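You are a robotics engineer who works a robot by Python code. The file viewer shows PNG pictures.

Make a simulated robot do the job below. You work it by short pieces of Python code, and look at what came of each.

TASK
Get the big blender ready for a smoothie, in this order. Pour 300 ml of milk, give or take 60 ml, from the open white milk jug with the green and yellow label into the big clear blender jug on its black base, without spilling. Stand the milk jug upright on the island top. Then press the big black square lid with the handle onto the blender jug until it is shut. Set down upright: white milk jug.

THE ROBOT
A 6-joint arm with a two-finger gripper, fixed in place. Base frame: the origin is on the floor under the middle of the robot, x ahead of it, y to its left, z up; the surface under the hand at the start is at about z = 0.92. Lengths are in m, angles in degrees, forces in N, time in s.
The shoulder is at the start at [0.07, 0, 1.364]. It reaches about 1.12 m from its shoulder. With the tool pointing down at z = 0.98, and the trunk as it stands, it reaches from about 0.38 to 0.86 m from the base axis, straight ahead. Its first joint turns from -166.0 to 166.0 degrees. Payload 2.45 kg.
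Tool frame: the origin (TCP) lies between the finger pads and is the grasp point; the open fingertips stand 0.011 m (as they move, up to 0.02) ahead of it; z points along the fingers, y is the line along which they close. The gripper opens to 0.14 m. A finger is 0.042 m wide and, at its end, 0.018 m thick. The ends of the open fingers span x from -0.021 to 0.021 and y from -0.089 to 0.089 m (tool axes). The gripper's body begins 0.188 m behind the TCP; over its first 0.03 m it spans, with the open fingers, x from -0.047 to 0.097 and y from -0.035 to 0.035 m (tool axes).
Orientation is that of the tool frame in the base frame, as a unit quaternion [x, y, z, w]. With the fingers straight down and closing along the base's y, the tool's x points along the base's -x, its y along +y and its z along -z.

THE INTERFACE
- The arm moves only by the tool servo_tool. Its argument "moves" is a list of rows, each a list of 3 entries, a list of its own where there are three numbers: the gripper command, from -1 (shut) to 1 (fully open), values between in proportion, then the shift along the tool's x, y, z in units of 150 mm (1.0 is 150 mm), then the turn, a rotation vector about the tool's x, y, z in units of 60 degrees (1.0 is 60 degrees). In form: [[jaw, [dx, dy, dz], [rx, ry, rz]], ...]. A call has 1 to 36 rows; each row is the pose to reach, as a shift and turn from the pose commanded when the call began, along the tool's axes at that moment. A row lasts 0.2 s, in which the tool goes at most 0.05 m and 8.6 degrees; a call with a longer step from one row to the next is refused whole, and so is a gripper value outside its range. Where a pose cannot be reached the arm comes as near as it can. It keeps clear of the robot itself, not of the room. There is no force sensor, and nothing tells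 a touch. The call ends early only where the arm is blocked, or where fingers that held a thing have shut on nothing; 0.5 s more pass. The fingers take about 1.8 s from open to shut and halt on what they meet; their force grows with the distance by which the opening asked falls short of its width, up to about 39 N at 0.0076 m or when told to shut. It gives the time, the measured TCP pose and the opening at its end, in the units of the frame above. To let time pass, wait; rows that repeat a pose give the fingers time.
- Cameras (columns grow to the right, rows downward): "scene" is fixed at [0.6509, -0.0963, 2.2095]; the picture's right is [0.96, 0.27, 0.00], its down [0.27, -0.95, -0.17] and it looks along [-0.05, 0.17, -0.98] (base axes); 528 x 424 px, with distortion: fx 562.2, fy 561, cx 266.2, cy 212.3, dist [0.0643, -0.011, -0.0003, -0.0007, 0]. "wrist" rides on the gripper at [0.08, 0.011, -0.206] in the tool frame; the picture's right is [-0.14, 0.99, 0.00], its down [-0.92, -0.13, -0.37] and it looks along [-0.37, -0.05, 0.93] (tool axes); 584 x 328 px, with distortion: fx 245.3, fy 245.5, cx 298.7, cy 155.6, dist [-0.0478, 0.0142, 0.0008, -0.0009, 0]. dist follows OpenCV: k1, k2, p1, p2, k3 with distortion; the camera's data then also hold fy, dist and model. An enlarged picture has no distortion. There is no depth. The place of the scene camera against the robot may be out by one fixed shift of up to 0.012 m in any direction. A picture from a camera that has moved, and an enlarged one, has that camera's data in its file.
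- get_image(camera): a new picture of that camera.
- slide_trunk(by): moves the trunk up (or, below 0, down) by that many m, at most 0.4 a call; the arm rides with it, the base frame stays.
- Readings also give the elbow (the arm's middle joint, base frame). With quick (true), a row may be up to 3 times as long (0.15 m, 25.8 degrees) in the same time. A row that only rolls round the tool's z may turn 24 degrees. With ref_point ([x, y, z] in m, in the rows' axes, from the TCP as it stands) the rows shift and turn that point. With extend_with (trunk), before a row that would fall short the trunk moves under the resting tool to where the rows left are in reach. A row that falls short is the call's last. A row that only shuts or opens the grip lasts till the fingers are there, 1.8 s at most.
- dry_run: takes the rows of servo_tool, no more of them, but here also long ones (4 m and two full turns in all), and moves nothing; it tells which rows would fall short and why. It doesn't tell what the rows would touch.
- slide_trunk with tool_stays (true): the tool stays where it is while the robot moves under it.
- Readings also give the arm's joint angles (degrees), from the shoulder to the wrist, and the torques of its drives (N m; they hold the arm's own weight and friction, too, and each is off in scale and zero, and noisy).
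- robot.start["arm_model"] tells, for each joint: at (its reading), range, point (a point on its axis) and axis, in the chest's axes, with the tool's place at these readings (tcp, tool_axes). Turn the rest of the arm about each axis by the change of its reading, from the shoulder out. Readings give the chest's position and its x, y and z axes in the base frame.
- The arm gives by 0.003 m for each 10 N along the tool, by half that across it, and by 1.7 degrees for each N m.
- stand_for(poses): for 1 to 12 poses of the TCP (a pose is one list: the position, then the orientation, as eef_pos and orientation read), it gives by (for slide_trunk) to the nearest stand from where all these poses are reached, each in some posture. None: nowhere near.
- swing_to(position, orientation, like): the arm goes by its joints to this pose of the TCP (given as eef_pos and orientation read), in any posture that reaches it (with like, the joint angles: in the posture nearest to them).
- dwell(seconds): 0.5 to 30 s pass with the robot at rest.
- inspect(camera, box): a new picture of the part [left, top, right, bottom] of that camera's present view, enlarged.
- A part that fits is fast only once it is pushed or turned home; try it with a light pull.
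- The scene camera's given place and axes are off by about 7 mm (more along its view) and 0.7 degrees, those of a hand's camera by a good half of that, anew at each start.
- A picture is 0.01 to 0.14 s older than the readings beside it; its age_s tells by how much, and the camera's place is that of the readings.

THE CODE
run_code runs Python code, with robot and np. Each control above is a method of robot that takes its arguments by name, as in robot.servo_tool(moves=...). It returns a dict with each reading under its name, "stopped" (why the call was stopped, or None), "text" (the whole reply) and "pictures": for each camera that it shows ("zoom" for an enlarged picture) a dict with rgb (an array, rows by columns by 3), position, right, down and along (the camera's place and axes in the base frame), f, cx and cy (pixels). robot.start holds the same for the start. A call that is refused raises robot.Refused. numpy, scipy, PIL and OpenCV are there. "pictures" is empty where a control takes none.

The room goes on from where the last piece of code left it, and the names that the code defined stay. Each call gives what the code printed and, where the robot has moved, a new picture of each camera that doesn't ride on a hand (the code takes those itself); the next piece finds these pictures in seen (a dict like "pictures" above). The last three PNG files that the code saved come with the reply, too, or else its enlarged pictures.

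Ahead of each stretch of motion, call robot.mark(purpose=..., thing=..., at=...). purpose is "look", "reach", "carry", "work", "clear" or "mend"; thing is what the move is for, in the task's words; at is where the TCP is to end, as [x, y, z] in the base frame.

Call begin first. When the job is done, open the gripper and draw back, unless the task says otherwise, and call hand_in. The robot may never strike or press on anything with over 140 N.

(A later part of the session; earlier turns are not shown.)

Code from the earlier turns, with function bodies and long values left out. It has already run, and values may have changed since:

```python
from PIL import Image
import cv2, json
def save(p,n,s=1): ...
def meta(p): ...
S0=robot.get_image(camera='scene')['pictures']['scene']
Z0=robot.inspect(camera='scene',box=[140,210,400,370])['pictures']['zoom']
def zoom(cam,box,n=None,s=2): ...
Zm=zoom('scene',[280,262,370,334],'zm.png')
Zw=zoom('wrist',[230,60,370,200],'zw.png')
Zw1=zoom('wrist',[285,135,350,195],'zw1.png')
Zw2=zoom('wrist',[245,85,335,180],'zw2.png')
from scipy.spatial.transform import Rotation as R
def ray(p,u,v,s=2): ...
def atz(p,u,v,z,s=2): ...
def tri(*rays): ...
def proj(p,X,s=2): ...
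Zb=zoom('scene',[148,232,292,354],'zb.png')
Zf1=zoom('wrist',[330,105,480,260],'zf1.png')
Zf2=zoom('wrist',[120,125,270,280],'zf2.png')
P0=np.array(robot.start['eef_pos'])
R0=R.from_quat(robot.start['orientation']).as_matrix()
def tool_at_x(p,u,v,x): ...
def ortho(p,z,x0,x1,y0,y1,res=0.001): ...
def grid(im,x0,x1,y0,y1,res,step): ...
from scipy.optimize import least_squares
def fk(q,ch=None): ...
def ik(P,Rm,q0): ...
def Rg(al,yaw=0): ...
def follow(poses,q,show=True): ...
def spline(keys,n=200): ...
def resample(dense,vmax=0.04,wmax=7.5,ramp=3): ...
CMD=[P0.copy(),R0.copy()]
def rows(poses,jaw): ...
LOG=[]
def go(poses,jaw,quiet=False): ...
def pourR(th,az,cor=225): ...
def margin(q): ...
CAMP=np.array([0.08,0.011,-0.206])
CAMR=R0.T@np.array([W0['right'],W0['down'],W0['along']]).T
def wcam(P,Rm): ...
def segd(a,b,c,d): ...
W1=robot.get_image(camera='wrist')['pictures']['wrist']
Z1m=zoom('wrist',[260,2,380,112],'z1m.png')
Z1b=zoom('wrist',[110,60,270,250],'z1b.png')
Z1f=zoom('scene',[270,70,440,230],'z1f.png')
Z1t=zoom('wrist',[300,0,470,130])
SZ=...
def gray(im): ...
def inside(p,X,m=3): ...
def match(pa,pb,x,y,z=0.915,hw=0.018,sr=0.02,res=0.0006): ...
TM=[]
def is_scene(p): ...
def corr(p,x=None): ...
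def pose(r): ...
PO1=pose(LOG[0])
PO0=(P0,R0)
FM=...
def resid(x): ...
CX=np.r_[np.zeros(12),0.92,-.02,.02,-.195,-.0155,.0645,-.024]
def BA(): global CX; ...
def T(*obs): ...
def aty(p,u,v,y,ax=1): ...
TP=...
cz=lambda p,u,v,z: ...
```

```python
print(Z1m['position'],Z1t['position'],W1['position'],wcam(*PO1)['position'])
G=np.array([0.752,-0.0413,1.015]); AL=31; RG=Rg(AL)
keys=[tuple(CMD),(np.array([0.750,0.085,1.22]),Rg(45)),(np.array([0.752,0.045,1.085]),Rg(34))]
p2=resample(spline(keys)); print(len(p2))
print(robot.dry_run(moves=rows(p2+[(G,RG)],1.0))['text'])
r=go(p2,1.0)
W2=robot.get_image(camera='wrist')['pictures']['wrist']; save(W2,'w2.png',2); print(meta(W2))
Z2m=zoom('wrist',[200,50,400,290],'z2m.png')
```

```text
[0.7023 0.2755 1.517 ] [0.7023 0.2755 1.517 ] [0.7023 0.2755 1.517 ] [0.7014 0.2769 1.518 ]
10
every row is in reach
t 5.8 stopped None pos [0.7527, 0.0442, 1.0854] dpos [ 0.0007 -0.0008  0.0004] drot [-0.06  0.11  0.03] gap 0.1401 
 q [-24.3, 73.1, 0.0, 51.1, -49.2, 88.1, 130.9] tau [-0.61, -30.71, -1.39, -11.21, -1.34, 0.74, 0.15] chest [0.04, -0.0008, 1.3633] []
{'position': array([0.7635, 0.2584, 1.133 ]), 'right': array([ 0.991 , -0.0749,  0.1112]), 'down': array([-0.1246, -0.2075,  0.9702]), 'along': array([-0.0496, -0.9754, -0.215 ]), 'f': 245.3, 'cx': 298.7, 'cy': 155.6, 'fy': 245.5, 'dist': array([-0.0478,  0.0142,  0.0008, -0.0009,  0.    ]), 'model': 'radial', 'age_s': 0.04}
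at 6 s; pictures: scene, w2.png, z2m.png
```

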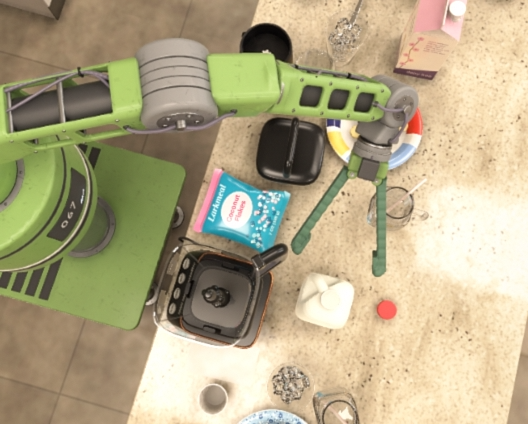

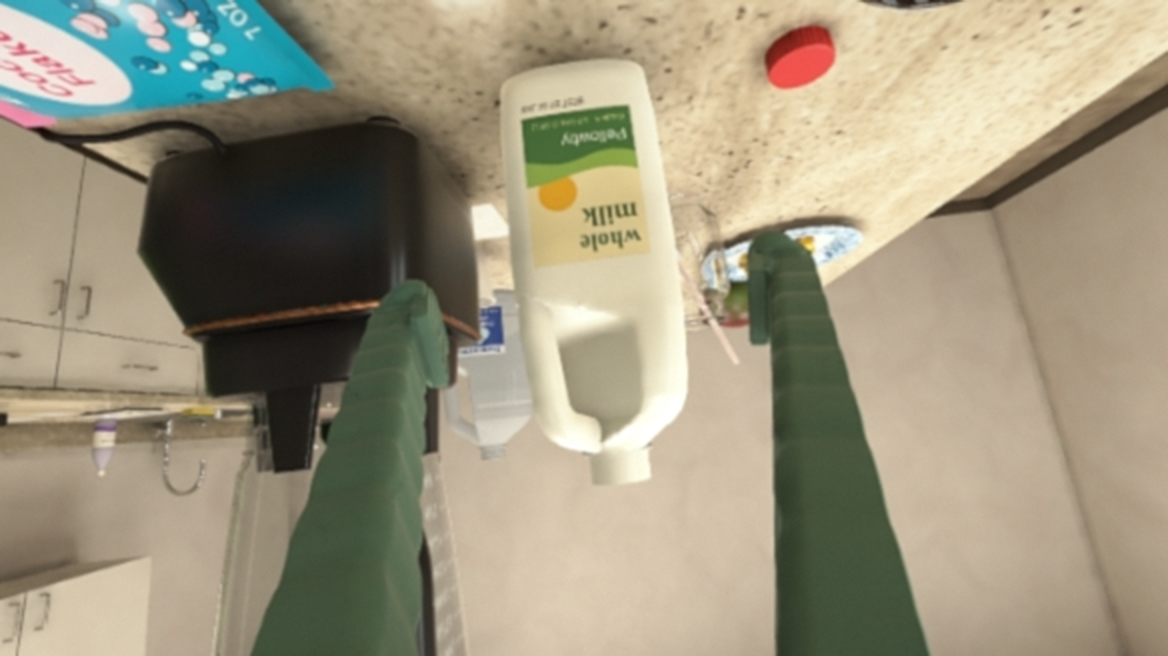

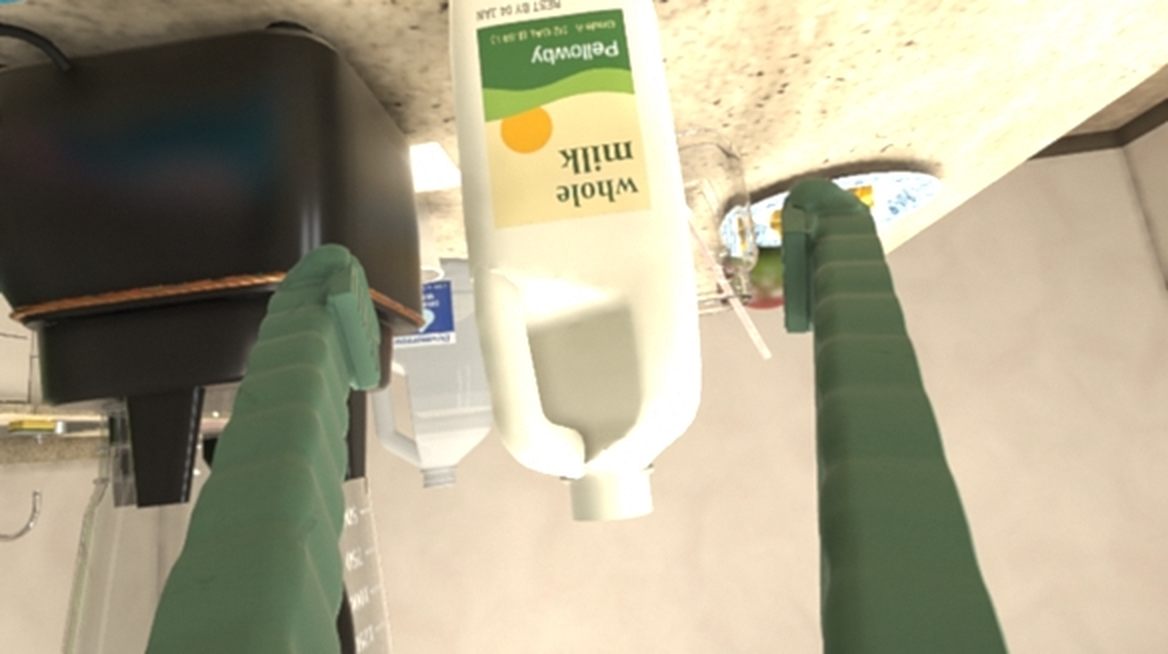

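```python
Z2s=zoom('wrist',[190,205,260,300],'z2s.png')
Z2t=zoom('wrist',[320,0,480,110]); Z2u=zoom('wrist',[160,0,330,100]); Z2b=zoom('wrist',[90,170,230,260],'z2b.png')
FM+= [[(Z1m,(363,96)),(Z2m,(477,28))],[(Z1m,(530,96)),(Z2m,(622,9))],[(Z1m,(375,229)),(Z2m,(496,229))],[(Z1m,(558,226)),(Z2m,(651,208))],[(Z1m,(416,165)),(Z2m,(526,130))]]
n0=len(TM)
for x in np.arange(0.85,1.12,0.04):
  for y in np.arange(-0.18,-0.03,0.04):
    b=None
    for ps in SZ:
        m=match(corr(ps),corr(Z2t),x,y,z=CX[12],sr=0.01)
        if m and m[0]>0.75 and (b is None or m[0]>b[0]): b=(m[0],ps,m[1])
    if b: TM.append([(b[1],proj(corr(b[1]),[x,y,CX[12]])[0]),(Z2t,proj(corr(Z2t),b[2])[0])]); print(round(x,2),round(y,2),round(b[0],2),b[2][:2]-[x,y])
BA()
print('profile')
for uv in [(653,512),(573,520),(651,465),(668,448),(690,425),(701,400),(700,360),(693,270),(680,160),(660,20),(449,10),(459,170),(472,290)]: print(uv,aty(Z2m,*uv,-0.042),aty(Z2m,*uv,-0.013))
def vortho(p,y,x0,x1,z0,z1,res):
    X,Z=np.meshgrid(np.arange(x0,x1,res),np.arange(z1,z0,-res)); uv=proj(p,np.stack([X.ravel(),np.full(X.size,y),Z.ravel()],1),1).astype(np.float32)
    return cv2.remap(p['rgb'],uv[:,0].reshape(X.shape),uv[:,1].reshape(X.shape),cv2.INTER_CUBIC)
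```

```text
0.85 -0.1 0.97 [-0.0004  0.0046]
0.85 -0.06 0.98 [-0.0004  0.004 ]
0.89 -0.1 0.96 [-0.001   0.0046]
0.93 -0.18 0.98 [-0.0016  0.0058]
0.93 -0.14 0.9 [-0.0016  0.0052]
0.93 -0.1 0.96 [-0.0016  0.0046]
0.97 -0.18 0.96 [-0.0022  0.0058]
0.97 -0.14 0.98 [-0.0022  0.0052]
0.97 -0.1 0.96 [-0.0022  0.0046]
0.97 -0.06 0.95 [-0.0028  0.004 ]
1.01 -0.18 0.97 [-0.0028  0.0058]
1.01 -0.14 0.96 [-0.0028  0.0052]
1.01 -0.1 0.96 [-0.0034  0.0046]
1.01 -0.06 0.97 [-0.0034  0.004 ]
1.05 -0.18 0.96 [-0.0034  0.0058]
1.05 -0.14 0.98 [-0.004   0.0052]
1.09 -0.18 0.97 [-0.004   0.0052]
[ 0.0005 -0.001   0.015  -0.0001 -0.0046  0.0031  0.0025  0.0012  0.0006 -0.002   0.      0.0063  0.9194 -0.0211  0.0226 -0.1811 -0.0153  0.0625
 -0.0273] cost 12.092750357356488 417
sd [0.0017 0.0019 0.0032 0.0018 0.0018 0.0019 0.0005 0.0008 0.0022 0.0009 0.0013 0.0018 0.0006 0.0041 0.0005 0.0031 0.0003 0.0004 0.0018]
(array([ 0.7516, -0.0431,  1.1719]), [0.0003, 0.0005, 0.0005])
(array([ 0.5547, -0.0937,  1.3296]), [0.0002, 0.0002])
(array([ 0.8988, -0.0195,  0.9324]), [0.0001, 0.0001])
(array([ 0.4581, -0.0457,  1.021 ]), [0.0001, 0.0001])
(array([ 0.4579, -0.1416,  1.02  ]), [0.0, 0.0])
(array([ 0.614 , -0.0267,  1.3521]), [0.0006, 0.0006])
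(array([0.7217, 0.005 , 0.9584]), [0.0002, 0.0002])
(array([0.7854, 0.0036, 0.9591]), [0.0001, 0.0001])
(array([0.7215, 0.0051, 1.0504]), [0.0004, 0.0004])
(array([0.7848, 0.0039, 1.0501]), [0.0002, 0.0002])
(array([0.7382, 0.0051, 1.0093]), [0.0002, 0.0002])
profile
(653, 512) [ 0.7702 -0.042   1.1714] [ 0.7697 -0.013   1.1678]
(573, 520) [ 0.7353 -0.042   1.1709] [ 0.7382 -0.013   1.1674]
(651, 465) [ 0.7721 -0.042   1.1519] [ 0.7714 -0.013   1.1501]
(668, 448) [ 0.7805 -0.042   1.1455] [ 0.779  -0.013   1.1444]
(690, 425) [ 0.7915 -0.042   1.1369] [ 0.789  -0.013   1.1366]
(701, 400) [ 0.7979 -0.042   1.1267] [ 0.7948 -0.013   1.1274]
(700, 360) [ 0.8002 -0.042   1.1091] [ 0.7969 -0.013   1.1115]
(693, 270) [ 0.8035 -0.042   1.0675] [ 0.7998 -0.013   1.074 ]
(680, 160) [ 0.8056 -0.042   1.013 ] [ 0.8018 -0.013   1.0247]
(660, 20) [ 0.8069 -0.042   0.937 ] [ 0.8029 -0.013   0.9561]
(449, 10) [ 0.7    -0.042   0.9128] [ 0.7064 -0.013   0.9343]
(459, 170) [ 0.6982 -0.042   1.002 ] [ 0.7047 -0.013   1.0148]
(472, 290) [ 0.6996 -0.042   1.0631] [ 0.706 -0.013  1.07 ]
at 6 s; pictures: z2s.png, z2b.png
```

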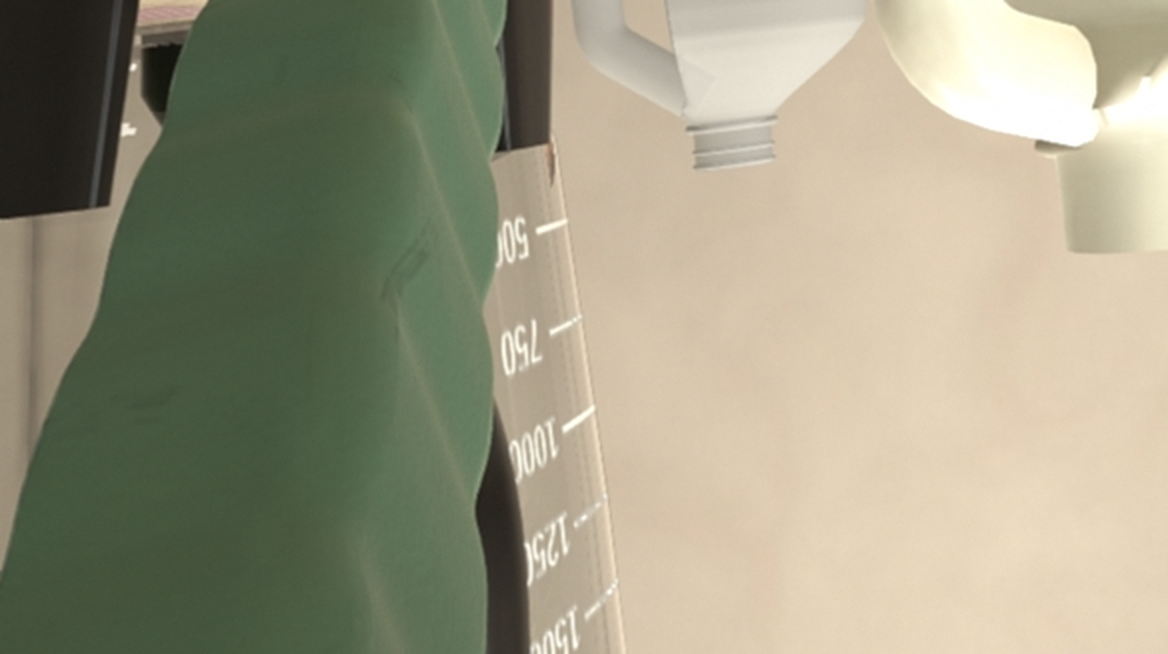

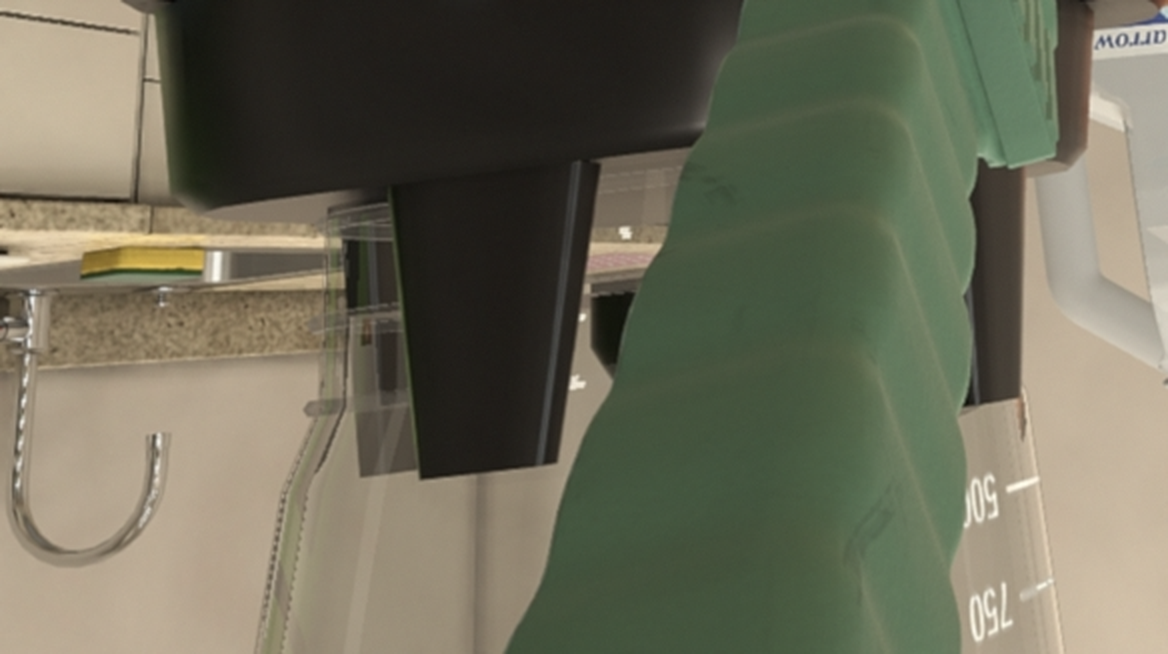

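```python
for v,a,b in [(500,(290,52),(537,231)),(750,(285,87),(550,332)),(1000,(282,120),(563,430)),(1250,(278,152),(574,525)),(1500,(276,184),(586,615))]: print(v,T((Zw1,a),(Z2s,b)))
G=np.array([0.7522,-0.0422,1.013]); RG=Rg(AL,-0.6)
p3=resample(spline([tuple(CMD),(np.array([0.7522,0.0,1.042]),Rg(32,-0.4)),(G,RG)]),vmax=0.035)
robot.mark(purpose='reach',thing='white milk jug',at=G.tolist())
r=go(p3+[(G,RG)],[1.0]*len(p3)+[-1.0])
W3=robot.get_image(camera='wrist')['pictures']['wrist']; save(W3,'w3.png',2)
Z3=zoom('scene',[270,200,420,335],'z3.png')
```

```text
500 (array([ 0.6152, -0.1054,  1.1627]), [0.0006, 0.0006])
750 (array([ 0.617 , -0.1063,  1.1838]), [0.0009, 0.0009])
1000 (array([ 0.6187, -0.1067,  1.2037]), [0.0008, 0.0008])
1250 (array([ 0.6198, -0.1073,  1.2226]), [0.0008, 0.0008])
1500 (array([ 0.6213, -0.1074,  1.24  ]), [0.0007, 0.0007])
t 9.0 stopped None pos [0.752, -0.0426, 1.0132] dpos [-0.0002 -0.0004  0.0002] drot [0.25 0.08 0.09] gap 0.1043 
 q [-18.7, 78.0, 0.0, 55.1, -54.8, 81.5, 135.8] tau [0.8, -28.49, -1.92, -9.07, -0.65, 1.04, 0.21] chest [0.0404, -0.0003, 1.3636] []
at 9 s; pictures: scene, w3.png, z3.png
```

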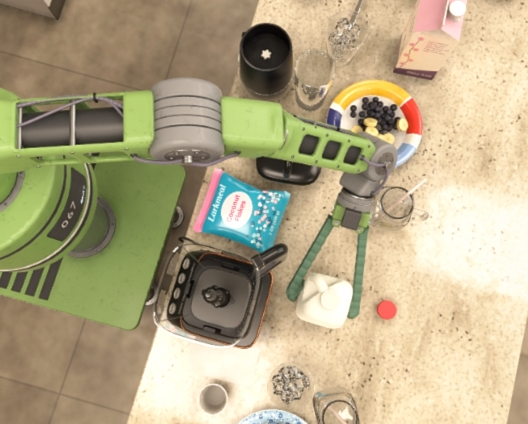

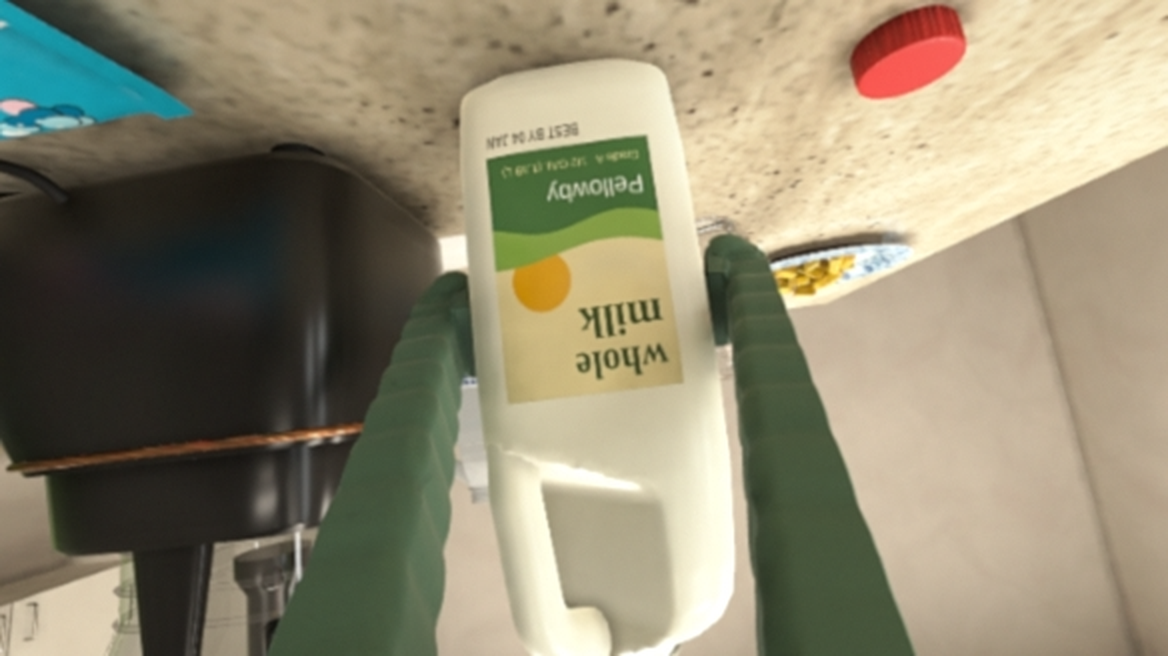

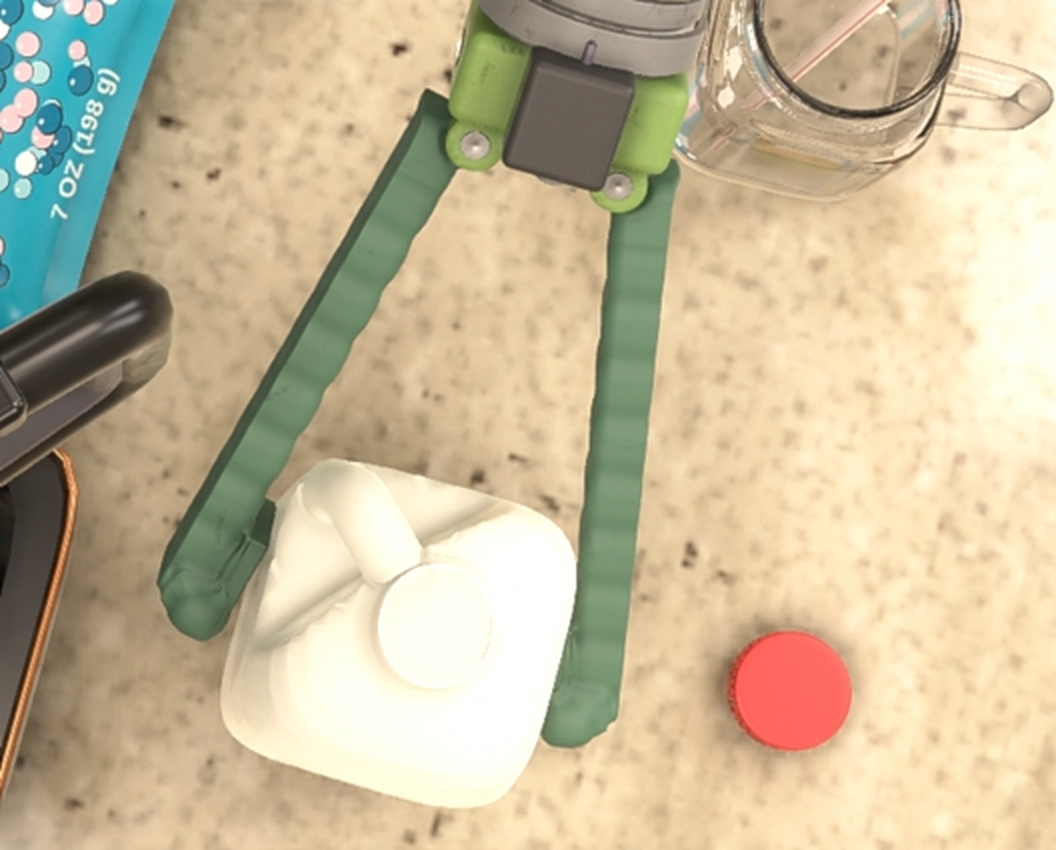

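```python
LB=[225,50,365,215]
L0=zoom('wrist',LB); POG=pose(r); tauG=np.array(r['joint torques'])
robot.mark(purpose='carry',thing='white milk jug',at=[0.42,0.0,1.33])
r=go([(G+[0,0,z],RG) for z in (0.006,0.018,0.034,0.046,0.052)],-1.0)
L1=zoom('wrist',LB)
Image.fromarray(np.vstack([L0['rgb'],L1['rgb']])).resize((876,981),Image.LANCZOS).save('l.png')
print(np.array(r['joint torques'])-tauG)
def jac_g(q,X,ch=None):
    # torque per kg hung at the point X (rides with the tool)
    P,Rm,_=fk(q,ch); v=Rm.T@(X-P); o=[]
    for i in range(7):
        q2=np.array(q,float);q2[i]+=0.1;P2,R2,_=fk(q2,ch); o.append(((P2+R2@v)[2]-X[2])/np.radians(.1)*9.81)
    return np.array(o)
print(jac_g(r['joint angles'],np.array([0.752,-0.043,1.03])))
```

```text
t 10.4 stopped None pos [0.7535, -0.0429, 1.0634] dpos [ 0.0013 -0.0007 -0.0016] drot [0.1  0.01 0.13] gap 0.1043 
 q [-18.7, 72.2, 0.0, 59.2, -54.6, 82.5, 134.3] tau [-1.19, -35.97, -1.2, -14.25, -3.69, 2.32, 0.19] chest [0.0404, -0.0003, 1.3645] []
[-1.99 -7.48  0.72 -5.18 -3.04  1.28 -0.02]
[-0.0002 -6.2088 -0.0002 -2.2027 -1.9119  1.8862  0.0077]
at 10 s; pictures: scene, l.png
```

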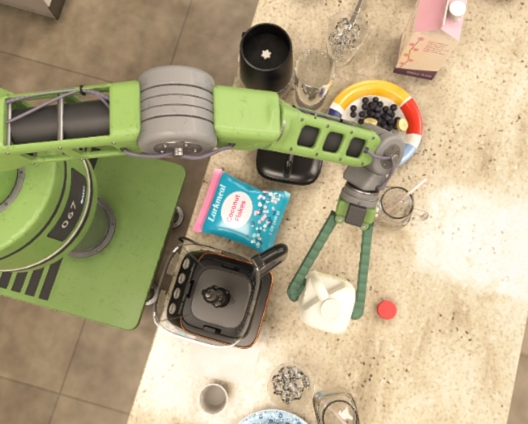

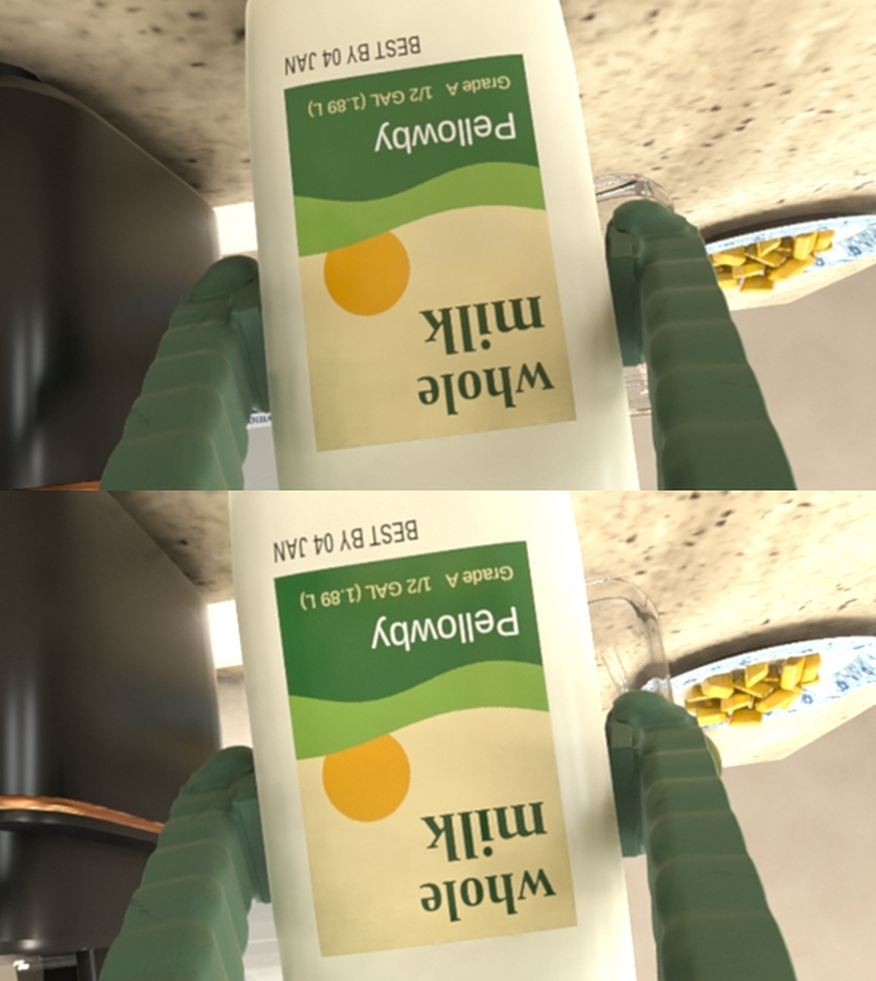

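```python
J0=np.array([0.7524,-0.0433,0.92]); RJ0=R.from_euler('z',-0.7,degrees=True).as_matrix()
# label texture in the jug's frame (origin: middle of its bottom)
res_l=0.0004; lx=np.arange(-0.034,0.034,res_l); lz=np.arange(0.028,0.134,res_l); LX,LZ=np.meshgrid(lx,lz)
LP=np.stack([LX.ravel(),0.0485-0.0009*(LX.ravel()/0.032)**6,LZ.ravel()],1)
def labtex(p,Pj,Rj):
    uv=proj(corr(p),LP@Rj.T+Pj,1).astype(np.float32)
    im=cv2.remap(p['rgb'],uv[:,0].reshape(LX.shape),uv[:,1].reshape(LX.shape),cv2.INTER_CUBIC)
    return im
def lg(im):
    g=np.log(im[...,0].astype(np.float32)*0.6+im[...,2]*0.4+20).astype(np.float32); return cv2.GaussianBlur(g,(0,0),1.2)-cv2.GaussianBlur(g,(0,0),12)
TEX=lg(labtex(L0,J0,RJ0))
def jugpose(p,Pj,Rj,it=4):
    for k in range(it):
        cur=lg(labtex(p,Pj,Rj)); H=np.eye(3,dtype=np.float32)
        if k==0:
            _,H=cv2.findTransformECC(TEX,cur,H,cv2.MOTION_HOMOGRAPHY,(3,100,1e-6),None,31)
        cc,H=cv2.findTransformECC(TEX,cur,H,cv2.MOTION_HOMOGRAPHY,(3,100,1e-7),None,3)
        g=np.array([[a,b] for a in np.linspace(10,len(lx)-10,5) for b in np.linspace(10,len(lz)-10,7)],np.float32)
        g2=cv2.perspectiveTransform(g[None],H)[0]
        to3=lambda g:np.stack([lx[0]+g[:,0]*res_l,np.full(len(g),0.0485),lz[0]+g[:,1]*res_l],1).astype(float)
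        uv=proj(corr(p),to3(g2)@Rj.T+Pj,1)
        f=lambda x:(proj(corr(p),to3(g)@(R.from_rotvec(x[3:]).as_matrix()@Rj).T+Pj+x[:3],1)-uv).ravel()
        x=least_squares(f,np.zeros(6)).x; Pj=Pj+x[:3]; Rj=R.from_rotvec(x[3:]).as_matrix()@Rj
    return Pj,Rj,cc
def toolpose(p):
    A=np.array([p['right'],p['down'],p['along']]).T; U,_,V=np.linalg.svd(A@CAMR.T); Rm=U@V
    return np.array(p['position'])-Rm@CAMP,Rm
Pt,Rt=toolpose(L0); HJ0=[Rt.T@(J0-Pt),Rt.T@RJ0]; HJ=list(HJ0)
def inhand(p,show=True):
    Pt,Rt=toolpose(p); Pj,Rj,cc=jugpose(p,Pt+Rt@HJ[0],Rt@HJ[1])
    HJ[0],HJ[1]=Rt.T@(Pj-Pt),Rt.T@Rj
    D=HJ[1]@HJ0[1].T; t=HJ[0]-D@HJ0[0]
    piv=np.linalg.lstsq((np.eye(3)-D)[np.ix_([0,2],[0,2])],t[[0,2]],rcond=None)[0]
    if show: print('cc %.3f'%cc,'turn in hand',np.degrees(R.from_matrix(D).as_rotvec()).round(2),'pivot xz',piv,'bottom',Pj,'up',Rj[:,2],'mouth',Pj+Rj[:,2]*0.2515)
    return Pj,Rj
inhand(L1)
L2=zoom('wrist',LB); inhand(L2)
Z4=zoom('scene',[270,240,400,345],'z4.png')
Z4a=zoom('wrist',[335,110,395,220],'z4a.png')
Z4b=zoom('wrist',[205,125,265,235],'z4b.png')
```

```text
cc 0.990 turn in hand [-0.1   7.8  -0.04] pivot xz [-0.0067 -0.0254] bottom [ 0.7521 -0.0273  0.9692] up [-0.0024 -0.1371  0.9905] mouth [ 0.7515 -0.0618  1.2184]
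cc 0.990 turn in hand [-0.11  7.81 -0.04] pivot xz [-0.0067 -0.0254] bottom [ 0.7522 -0.0273  0.9692] up [-0.0025 -0.1372  0.9905] mouth [ 0.7515 -0.0618  1.2184]
at 10 s; pictures: z4.png, z4a.png, z4b.png
```

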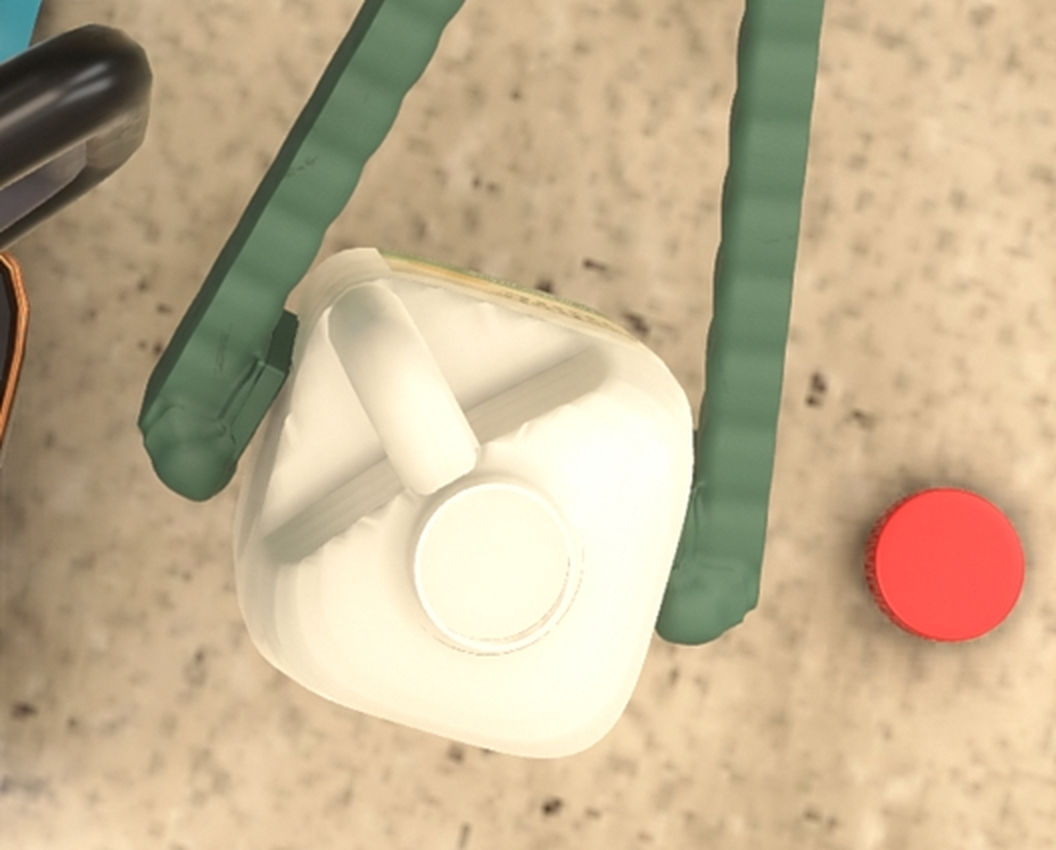

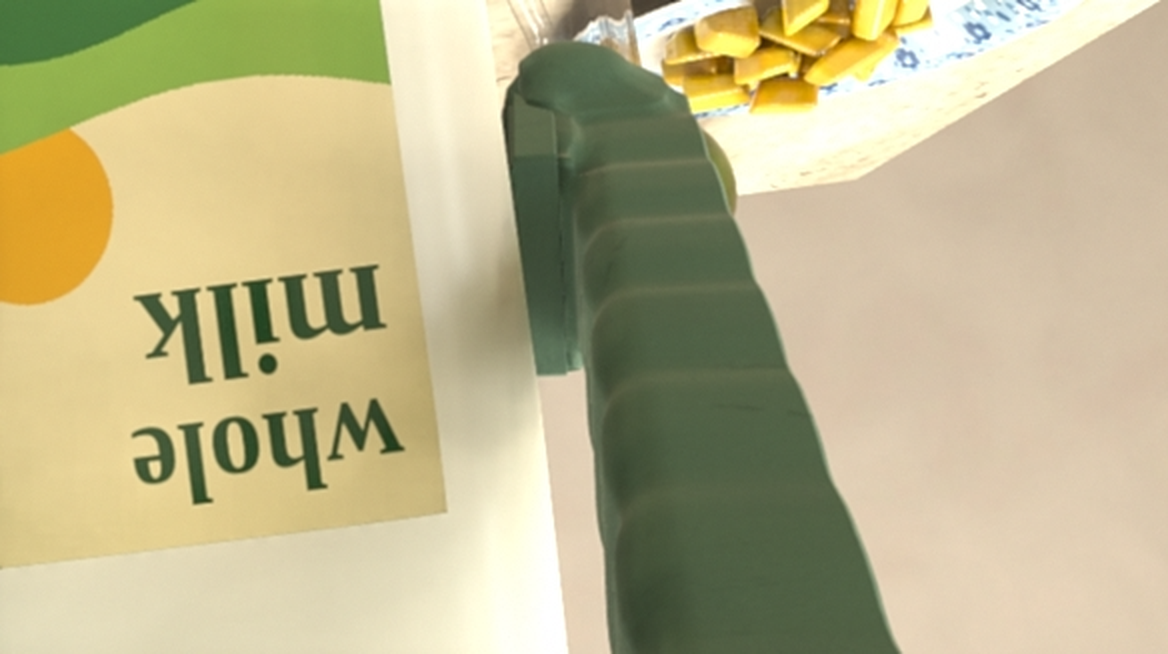

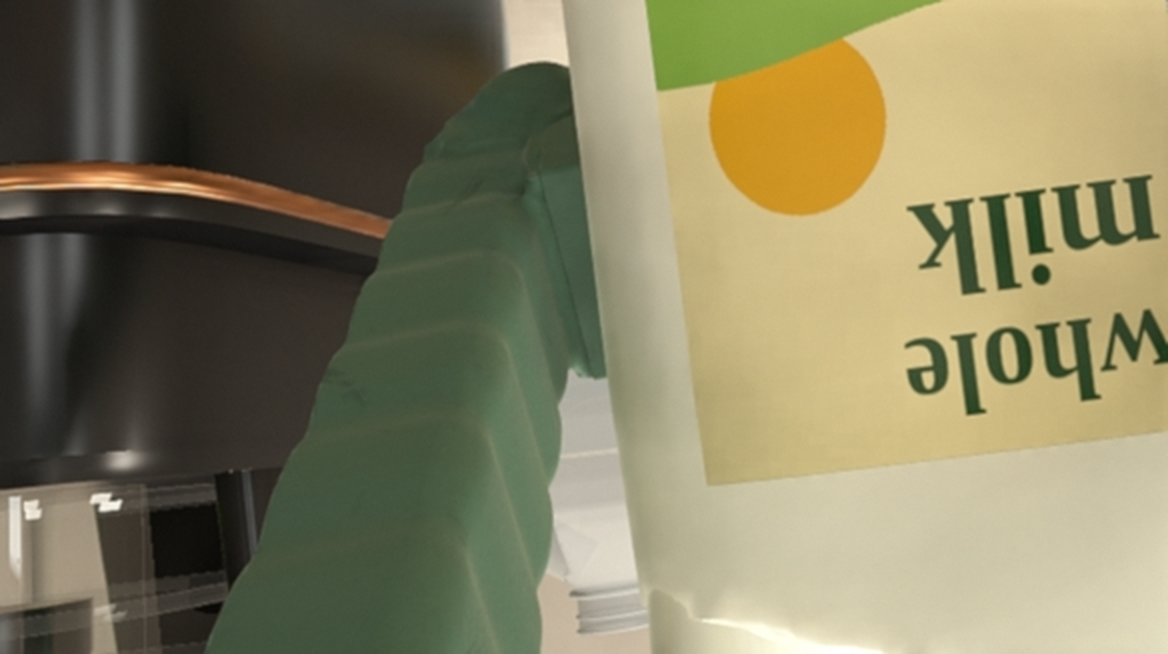

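```python
def sup(cx,cy,z,a,n,yaw,N=240):
    t=np.linspace(0,2*np.pi,N,endpoint=False); r=a/(np.abs(np.cos(t))**n+np.abs(np.sin(t))**n)**(1/n); t=t+np.radians(yaw)
    return np.stack([cx+r*np.cos(t),cy+r*np.sin(t),np.full(N,z)],1)
def supres(X,cx,cy,a,n,yaw):
    d=X[:,:2]-[cx,cy];c,s=np.cos(np.radians(yaw)),np.sin(np.radians(yaw));u=d[:,0]*c+d[:,1]*s;v=-d[:,0]*s+d[:,1]*c
    return (np.abs(u)**n+np.abs(v)**n)**(1/n)-a
def fitsup(obs,x0,fix={}):
    rs=[ray(corr(p),*uv) for p,l in obs for uv in l];O=np.array([r[0] for r in rs]);D=np.array([r[1] for r in rs])
    def f(x):
        X=O+D*((x[2]-O[:,2])/D[:,2])[:,None]; return np.r_[supres(X,x[0],x[1],*x[3:]),[(x[k]-v)*10 for k,v in fix.items()]]
    s=least_squares(f,x0,loss='soft_l1',f_scale=0.0005); print('fit',s.x,'rms',np.sqrt(np.mean(s.fun**2)).round(5)); return s.x
def over(p,curves,n,s=2):
    im=np.array(Image.fromarray(p['rgb']).resize((p['rgb'].shape[1]*s,p['rgb'].shape[0]*s),Image.LANCZOS))
    for X,col in zip(curves,[(255,0,0),(0,200,0),(0,80,255),(255,0,255),(0,200,200),(255,160,0)]*4):
        for u,v in proj(corr(p),X,s):
            if abs(u)<5000 and abs(v)<5000: cv2.circle(im,(int(round(u)),int(round(v))),1,col,-1)
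    if n: Image.fromarray(im).save(n)
    return im
rimobs=[(Zb,[(60,560),(72,430),(97,320),(132,210),(175,125),(230,80),(290,66),(400,78),(530,107),(650,145),(803,350),(785,470),(750,600),(715,700),(670,770),(610,803),(540,810),(400,790),(270,755),(160,710),(95,657),(68,610)]),
 (Zw2,[(311,245),(330,190),(390,147),(480,125),(600,111),(700,113),(770,140),(808,200),(828,330),(480,612),(600,603),(720,585),(325,400)]),
 (Z1b,[(393,462),(430,505),(490,545),(690,551),(745,541),(766,515)])]
RIM=fitsup(rimobs,[0.555,-0.094,1.355,0.08,4,0])
over(Zb,[sup(*RIM,N=80)],'a.png');over(Zw2,[sup(*RIM,N=80)],'b.png');over(Z1b,[sup(*RIM,N=80)],'c.png')
S1=seen['scene']
print('067',T((S1,(2*76,2*195)),(W1,(47,135))))
print('top front',cz(S1,2*66,2*185,1.15),cz(S1,2*66,2*185,1.05),cz(S1,2*22,2*170,1.25))
```

```text
fit [ 0.5545 -0.0943  1.3503  0.0731  3.6929  0.081 ] rms 0.00133
067 (array([0.2337, 0.0134, 1.1045]), [0.0131, 0.0131])
top front [0.2167 0.0308 1.15  ] [0.1751 0.0426 1.05  ] [0.1782 0.0237 1.25  ]
at 10 s; pictures: a.png, b.png, c.png
```

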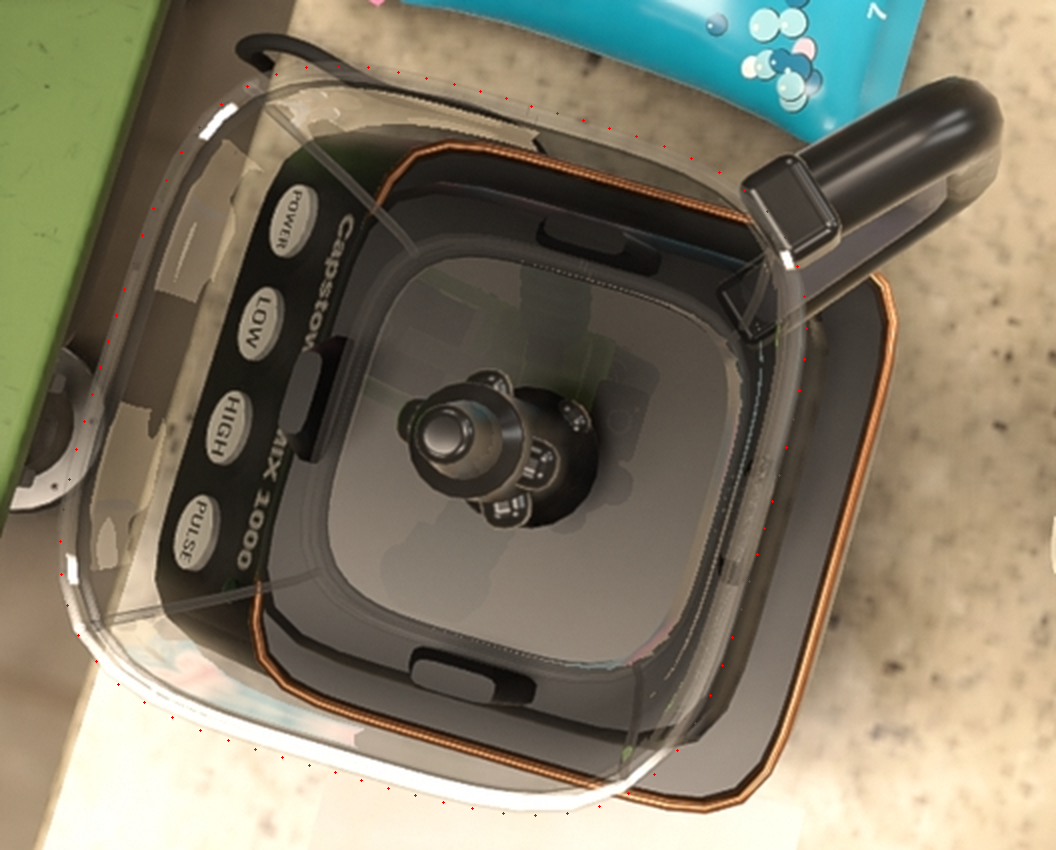

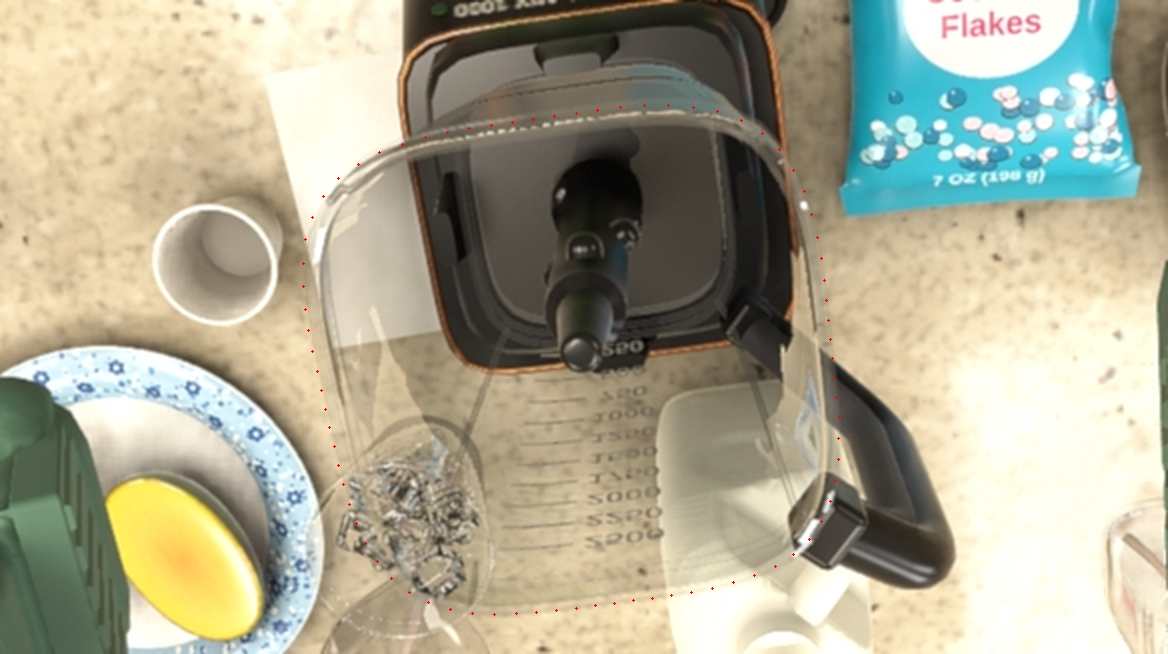

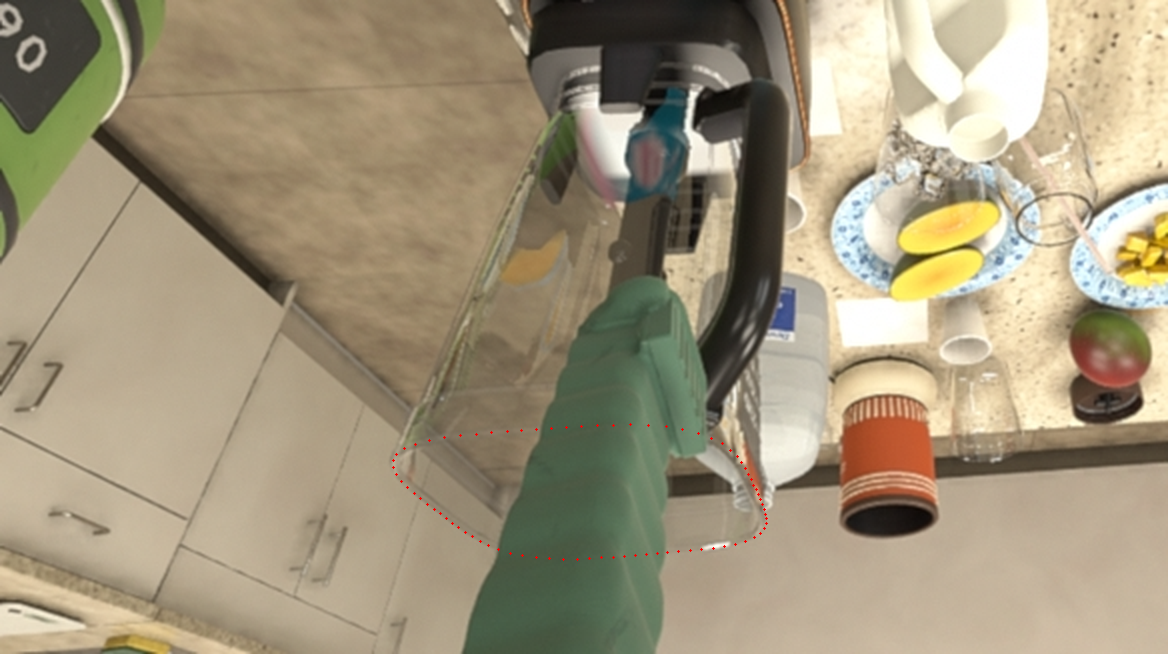

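```python
def sup(cx,cy,z,a,b,n,yaw,N=240):
    t=np.linspace(0,2*np.pi,N,endpoint=False); r=1/(np.abs(np.cos(t)/a)**n+np.abs(np.sin(t)/b)**n)**(1/n); t=t+np.radians(yaw)
    return np.stack([cx+r*np.cos(t),cy+r*np.sin(t),np.full(N,z)],1)
def supres(X,cx,cy,a,b,n,yaw):
    d=X[:,:2]-[cx,cy];c,s=np.cos(np.radians(yaw)),np.sin(np.radians(yaw));u=d[:,0]*c+d[:,1]*s;v=-d[:,0]*s+d[:,1]*c
    return ((np.abs(u/a)**n+np.abs(v/b)**n)**(1/n)-1)*(a+b)/2
RIM=fitsup(rimobs,[0.555,-0.094,1.35,0.074,0.072,4,0])
flobs=[(Zb,[(328,500),(345,420),(372,330),(405,280),(470,257),(560,270),(650,300),(715,345),(728,410),(712,500),(688,590),(655,650),(590,665),(490,645),(400,615),(345,572)]),(Zw2,[(470,190),(480,255),(505,305),(545,322),(650,311),(705,292),(720,250),(717,190)])]
FL=fitsup(flobs,[0.555,-0.094,1.115,0.05,0.05,4,0])
print('250 mark',aty(Zw1,225,17,0.6135,0),'500',aty(Zw1,250,55,0.6152,0))
g=0.002; X,Y,Z=np.meshgrid(np.arange(-.049,.05,g),np.arange(-.049,.05,g),np.arange(0.003,0.2515,g),indexing='ij')
hw=np.interp(Z,[0,.012,.15,.19,.207,.217,.2255,.232,.2515],[.041,.0475,.0475,.046,.043,.037,.027,.0175,.0165]); rc=np.minimum(np.interp(Z,[0,.19,.217,.232],[.02,.02,.026,.0175]),hw)
ins=np.hypot(np.maximum(np.abs(X)-hw+rc,0),np.maximum(np.abs(Y)-hw+rc,0))<=rc
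dg=(-X+Y)/2**.5; rec=(dg>0.018)&(Z>0.172-(dg-0.018)*0.45)
VOX=np.stack([X,Y,Z],-1)[ins&~rec]; print('capacity',len(VOX)*g**3*1e6)
def upv(th,cor): return np.array([-np.sin(np.radians(th))*np.cos(np.radians(cor)),-np.sin(np.radians(th))*np.sin(np.radians(cor)),np.cos(np.radians(th))])
def Vup(u): return (VOX@u<0.2515*u[2]-0.0165*np.hypot(u[0],u[1])).sum()*g**3*1e6
for cor in (315,325,335): print(cor,[(th,int(Vup(upv(th,cor)))) for th in range(66,100,3)])
PIV=np.array([0,0.0193,0.112])
for cor in (315,325,335,345):
    o=[]
    for th in (0,15,30,45,60,70,78,85,90):
        u=upv(th,cor);V=min(950,Vup(u));n=int(V/(g**3*1e6));c=VOX[np.argsort(VOX@u)[:n]].mean(0)
        o.append(round((np.cross(c-PIV,-u)[0]*V/1000+np.cross([0,0,.115]-PIV,-u)[0]*0.05)*9.81,3))
    print(cor,np.array(o))
```

```text
fit [ 0.5545 -0.0943  1.3504  0.0735  0.0727  3.6607  0.1316] rms 0.00124
fit [ 0.5545 -0.0943  1.1154  0.0511  0.0507  3.7221  0.4974] rms 0.00074
250 mark [ 0.6135 -0.1236  1.1321] 500 [ 0.6152 -0.1158  1.1626]
capacity 1767.112
315 [(66, 1633), (69, 1571), (72, 1486), (75, 1372), (78, 1230), (81, 1065), (84, 882), (87, 697), (90, 528), (93, 374), (96, 253), (99, 161)]
325 [(66, 1630), (69, 1569), (72, 1485), (75, 1370), (78, 1227), (81, 1061), (84, 883), (87, 703), (90, 531), (93, 380), (96, 255), (99, 160)]
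335 [(66, 1623), (69, 1563), (72, 1480), (75, 1364), (78, 1218), (81, 1054), (84, 885), (87, 716), (90, 551), (93, 396), (96, 260), (99, 159)]
315 [ 0.189  0.101  0.01  -0.074 -0.126 -0.119 -0.09  -0.051 -0.015]
325 [ 0.189  0.117  0.039 -0.035 -0.084 -0.084 -0.065 -0.038 -0.012]
335 [ 0.189  0.134  0.072  0.009 -0.037 -0.043 -0.035 -0.023 -0.01 ]
345 [ 0.189  0.153  0.107  0.058  0.014 -0.    -0.004 -0.007 -0.006]
at 10 s; pictures: none, as the robot has not moved
```

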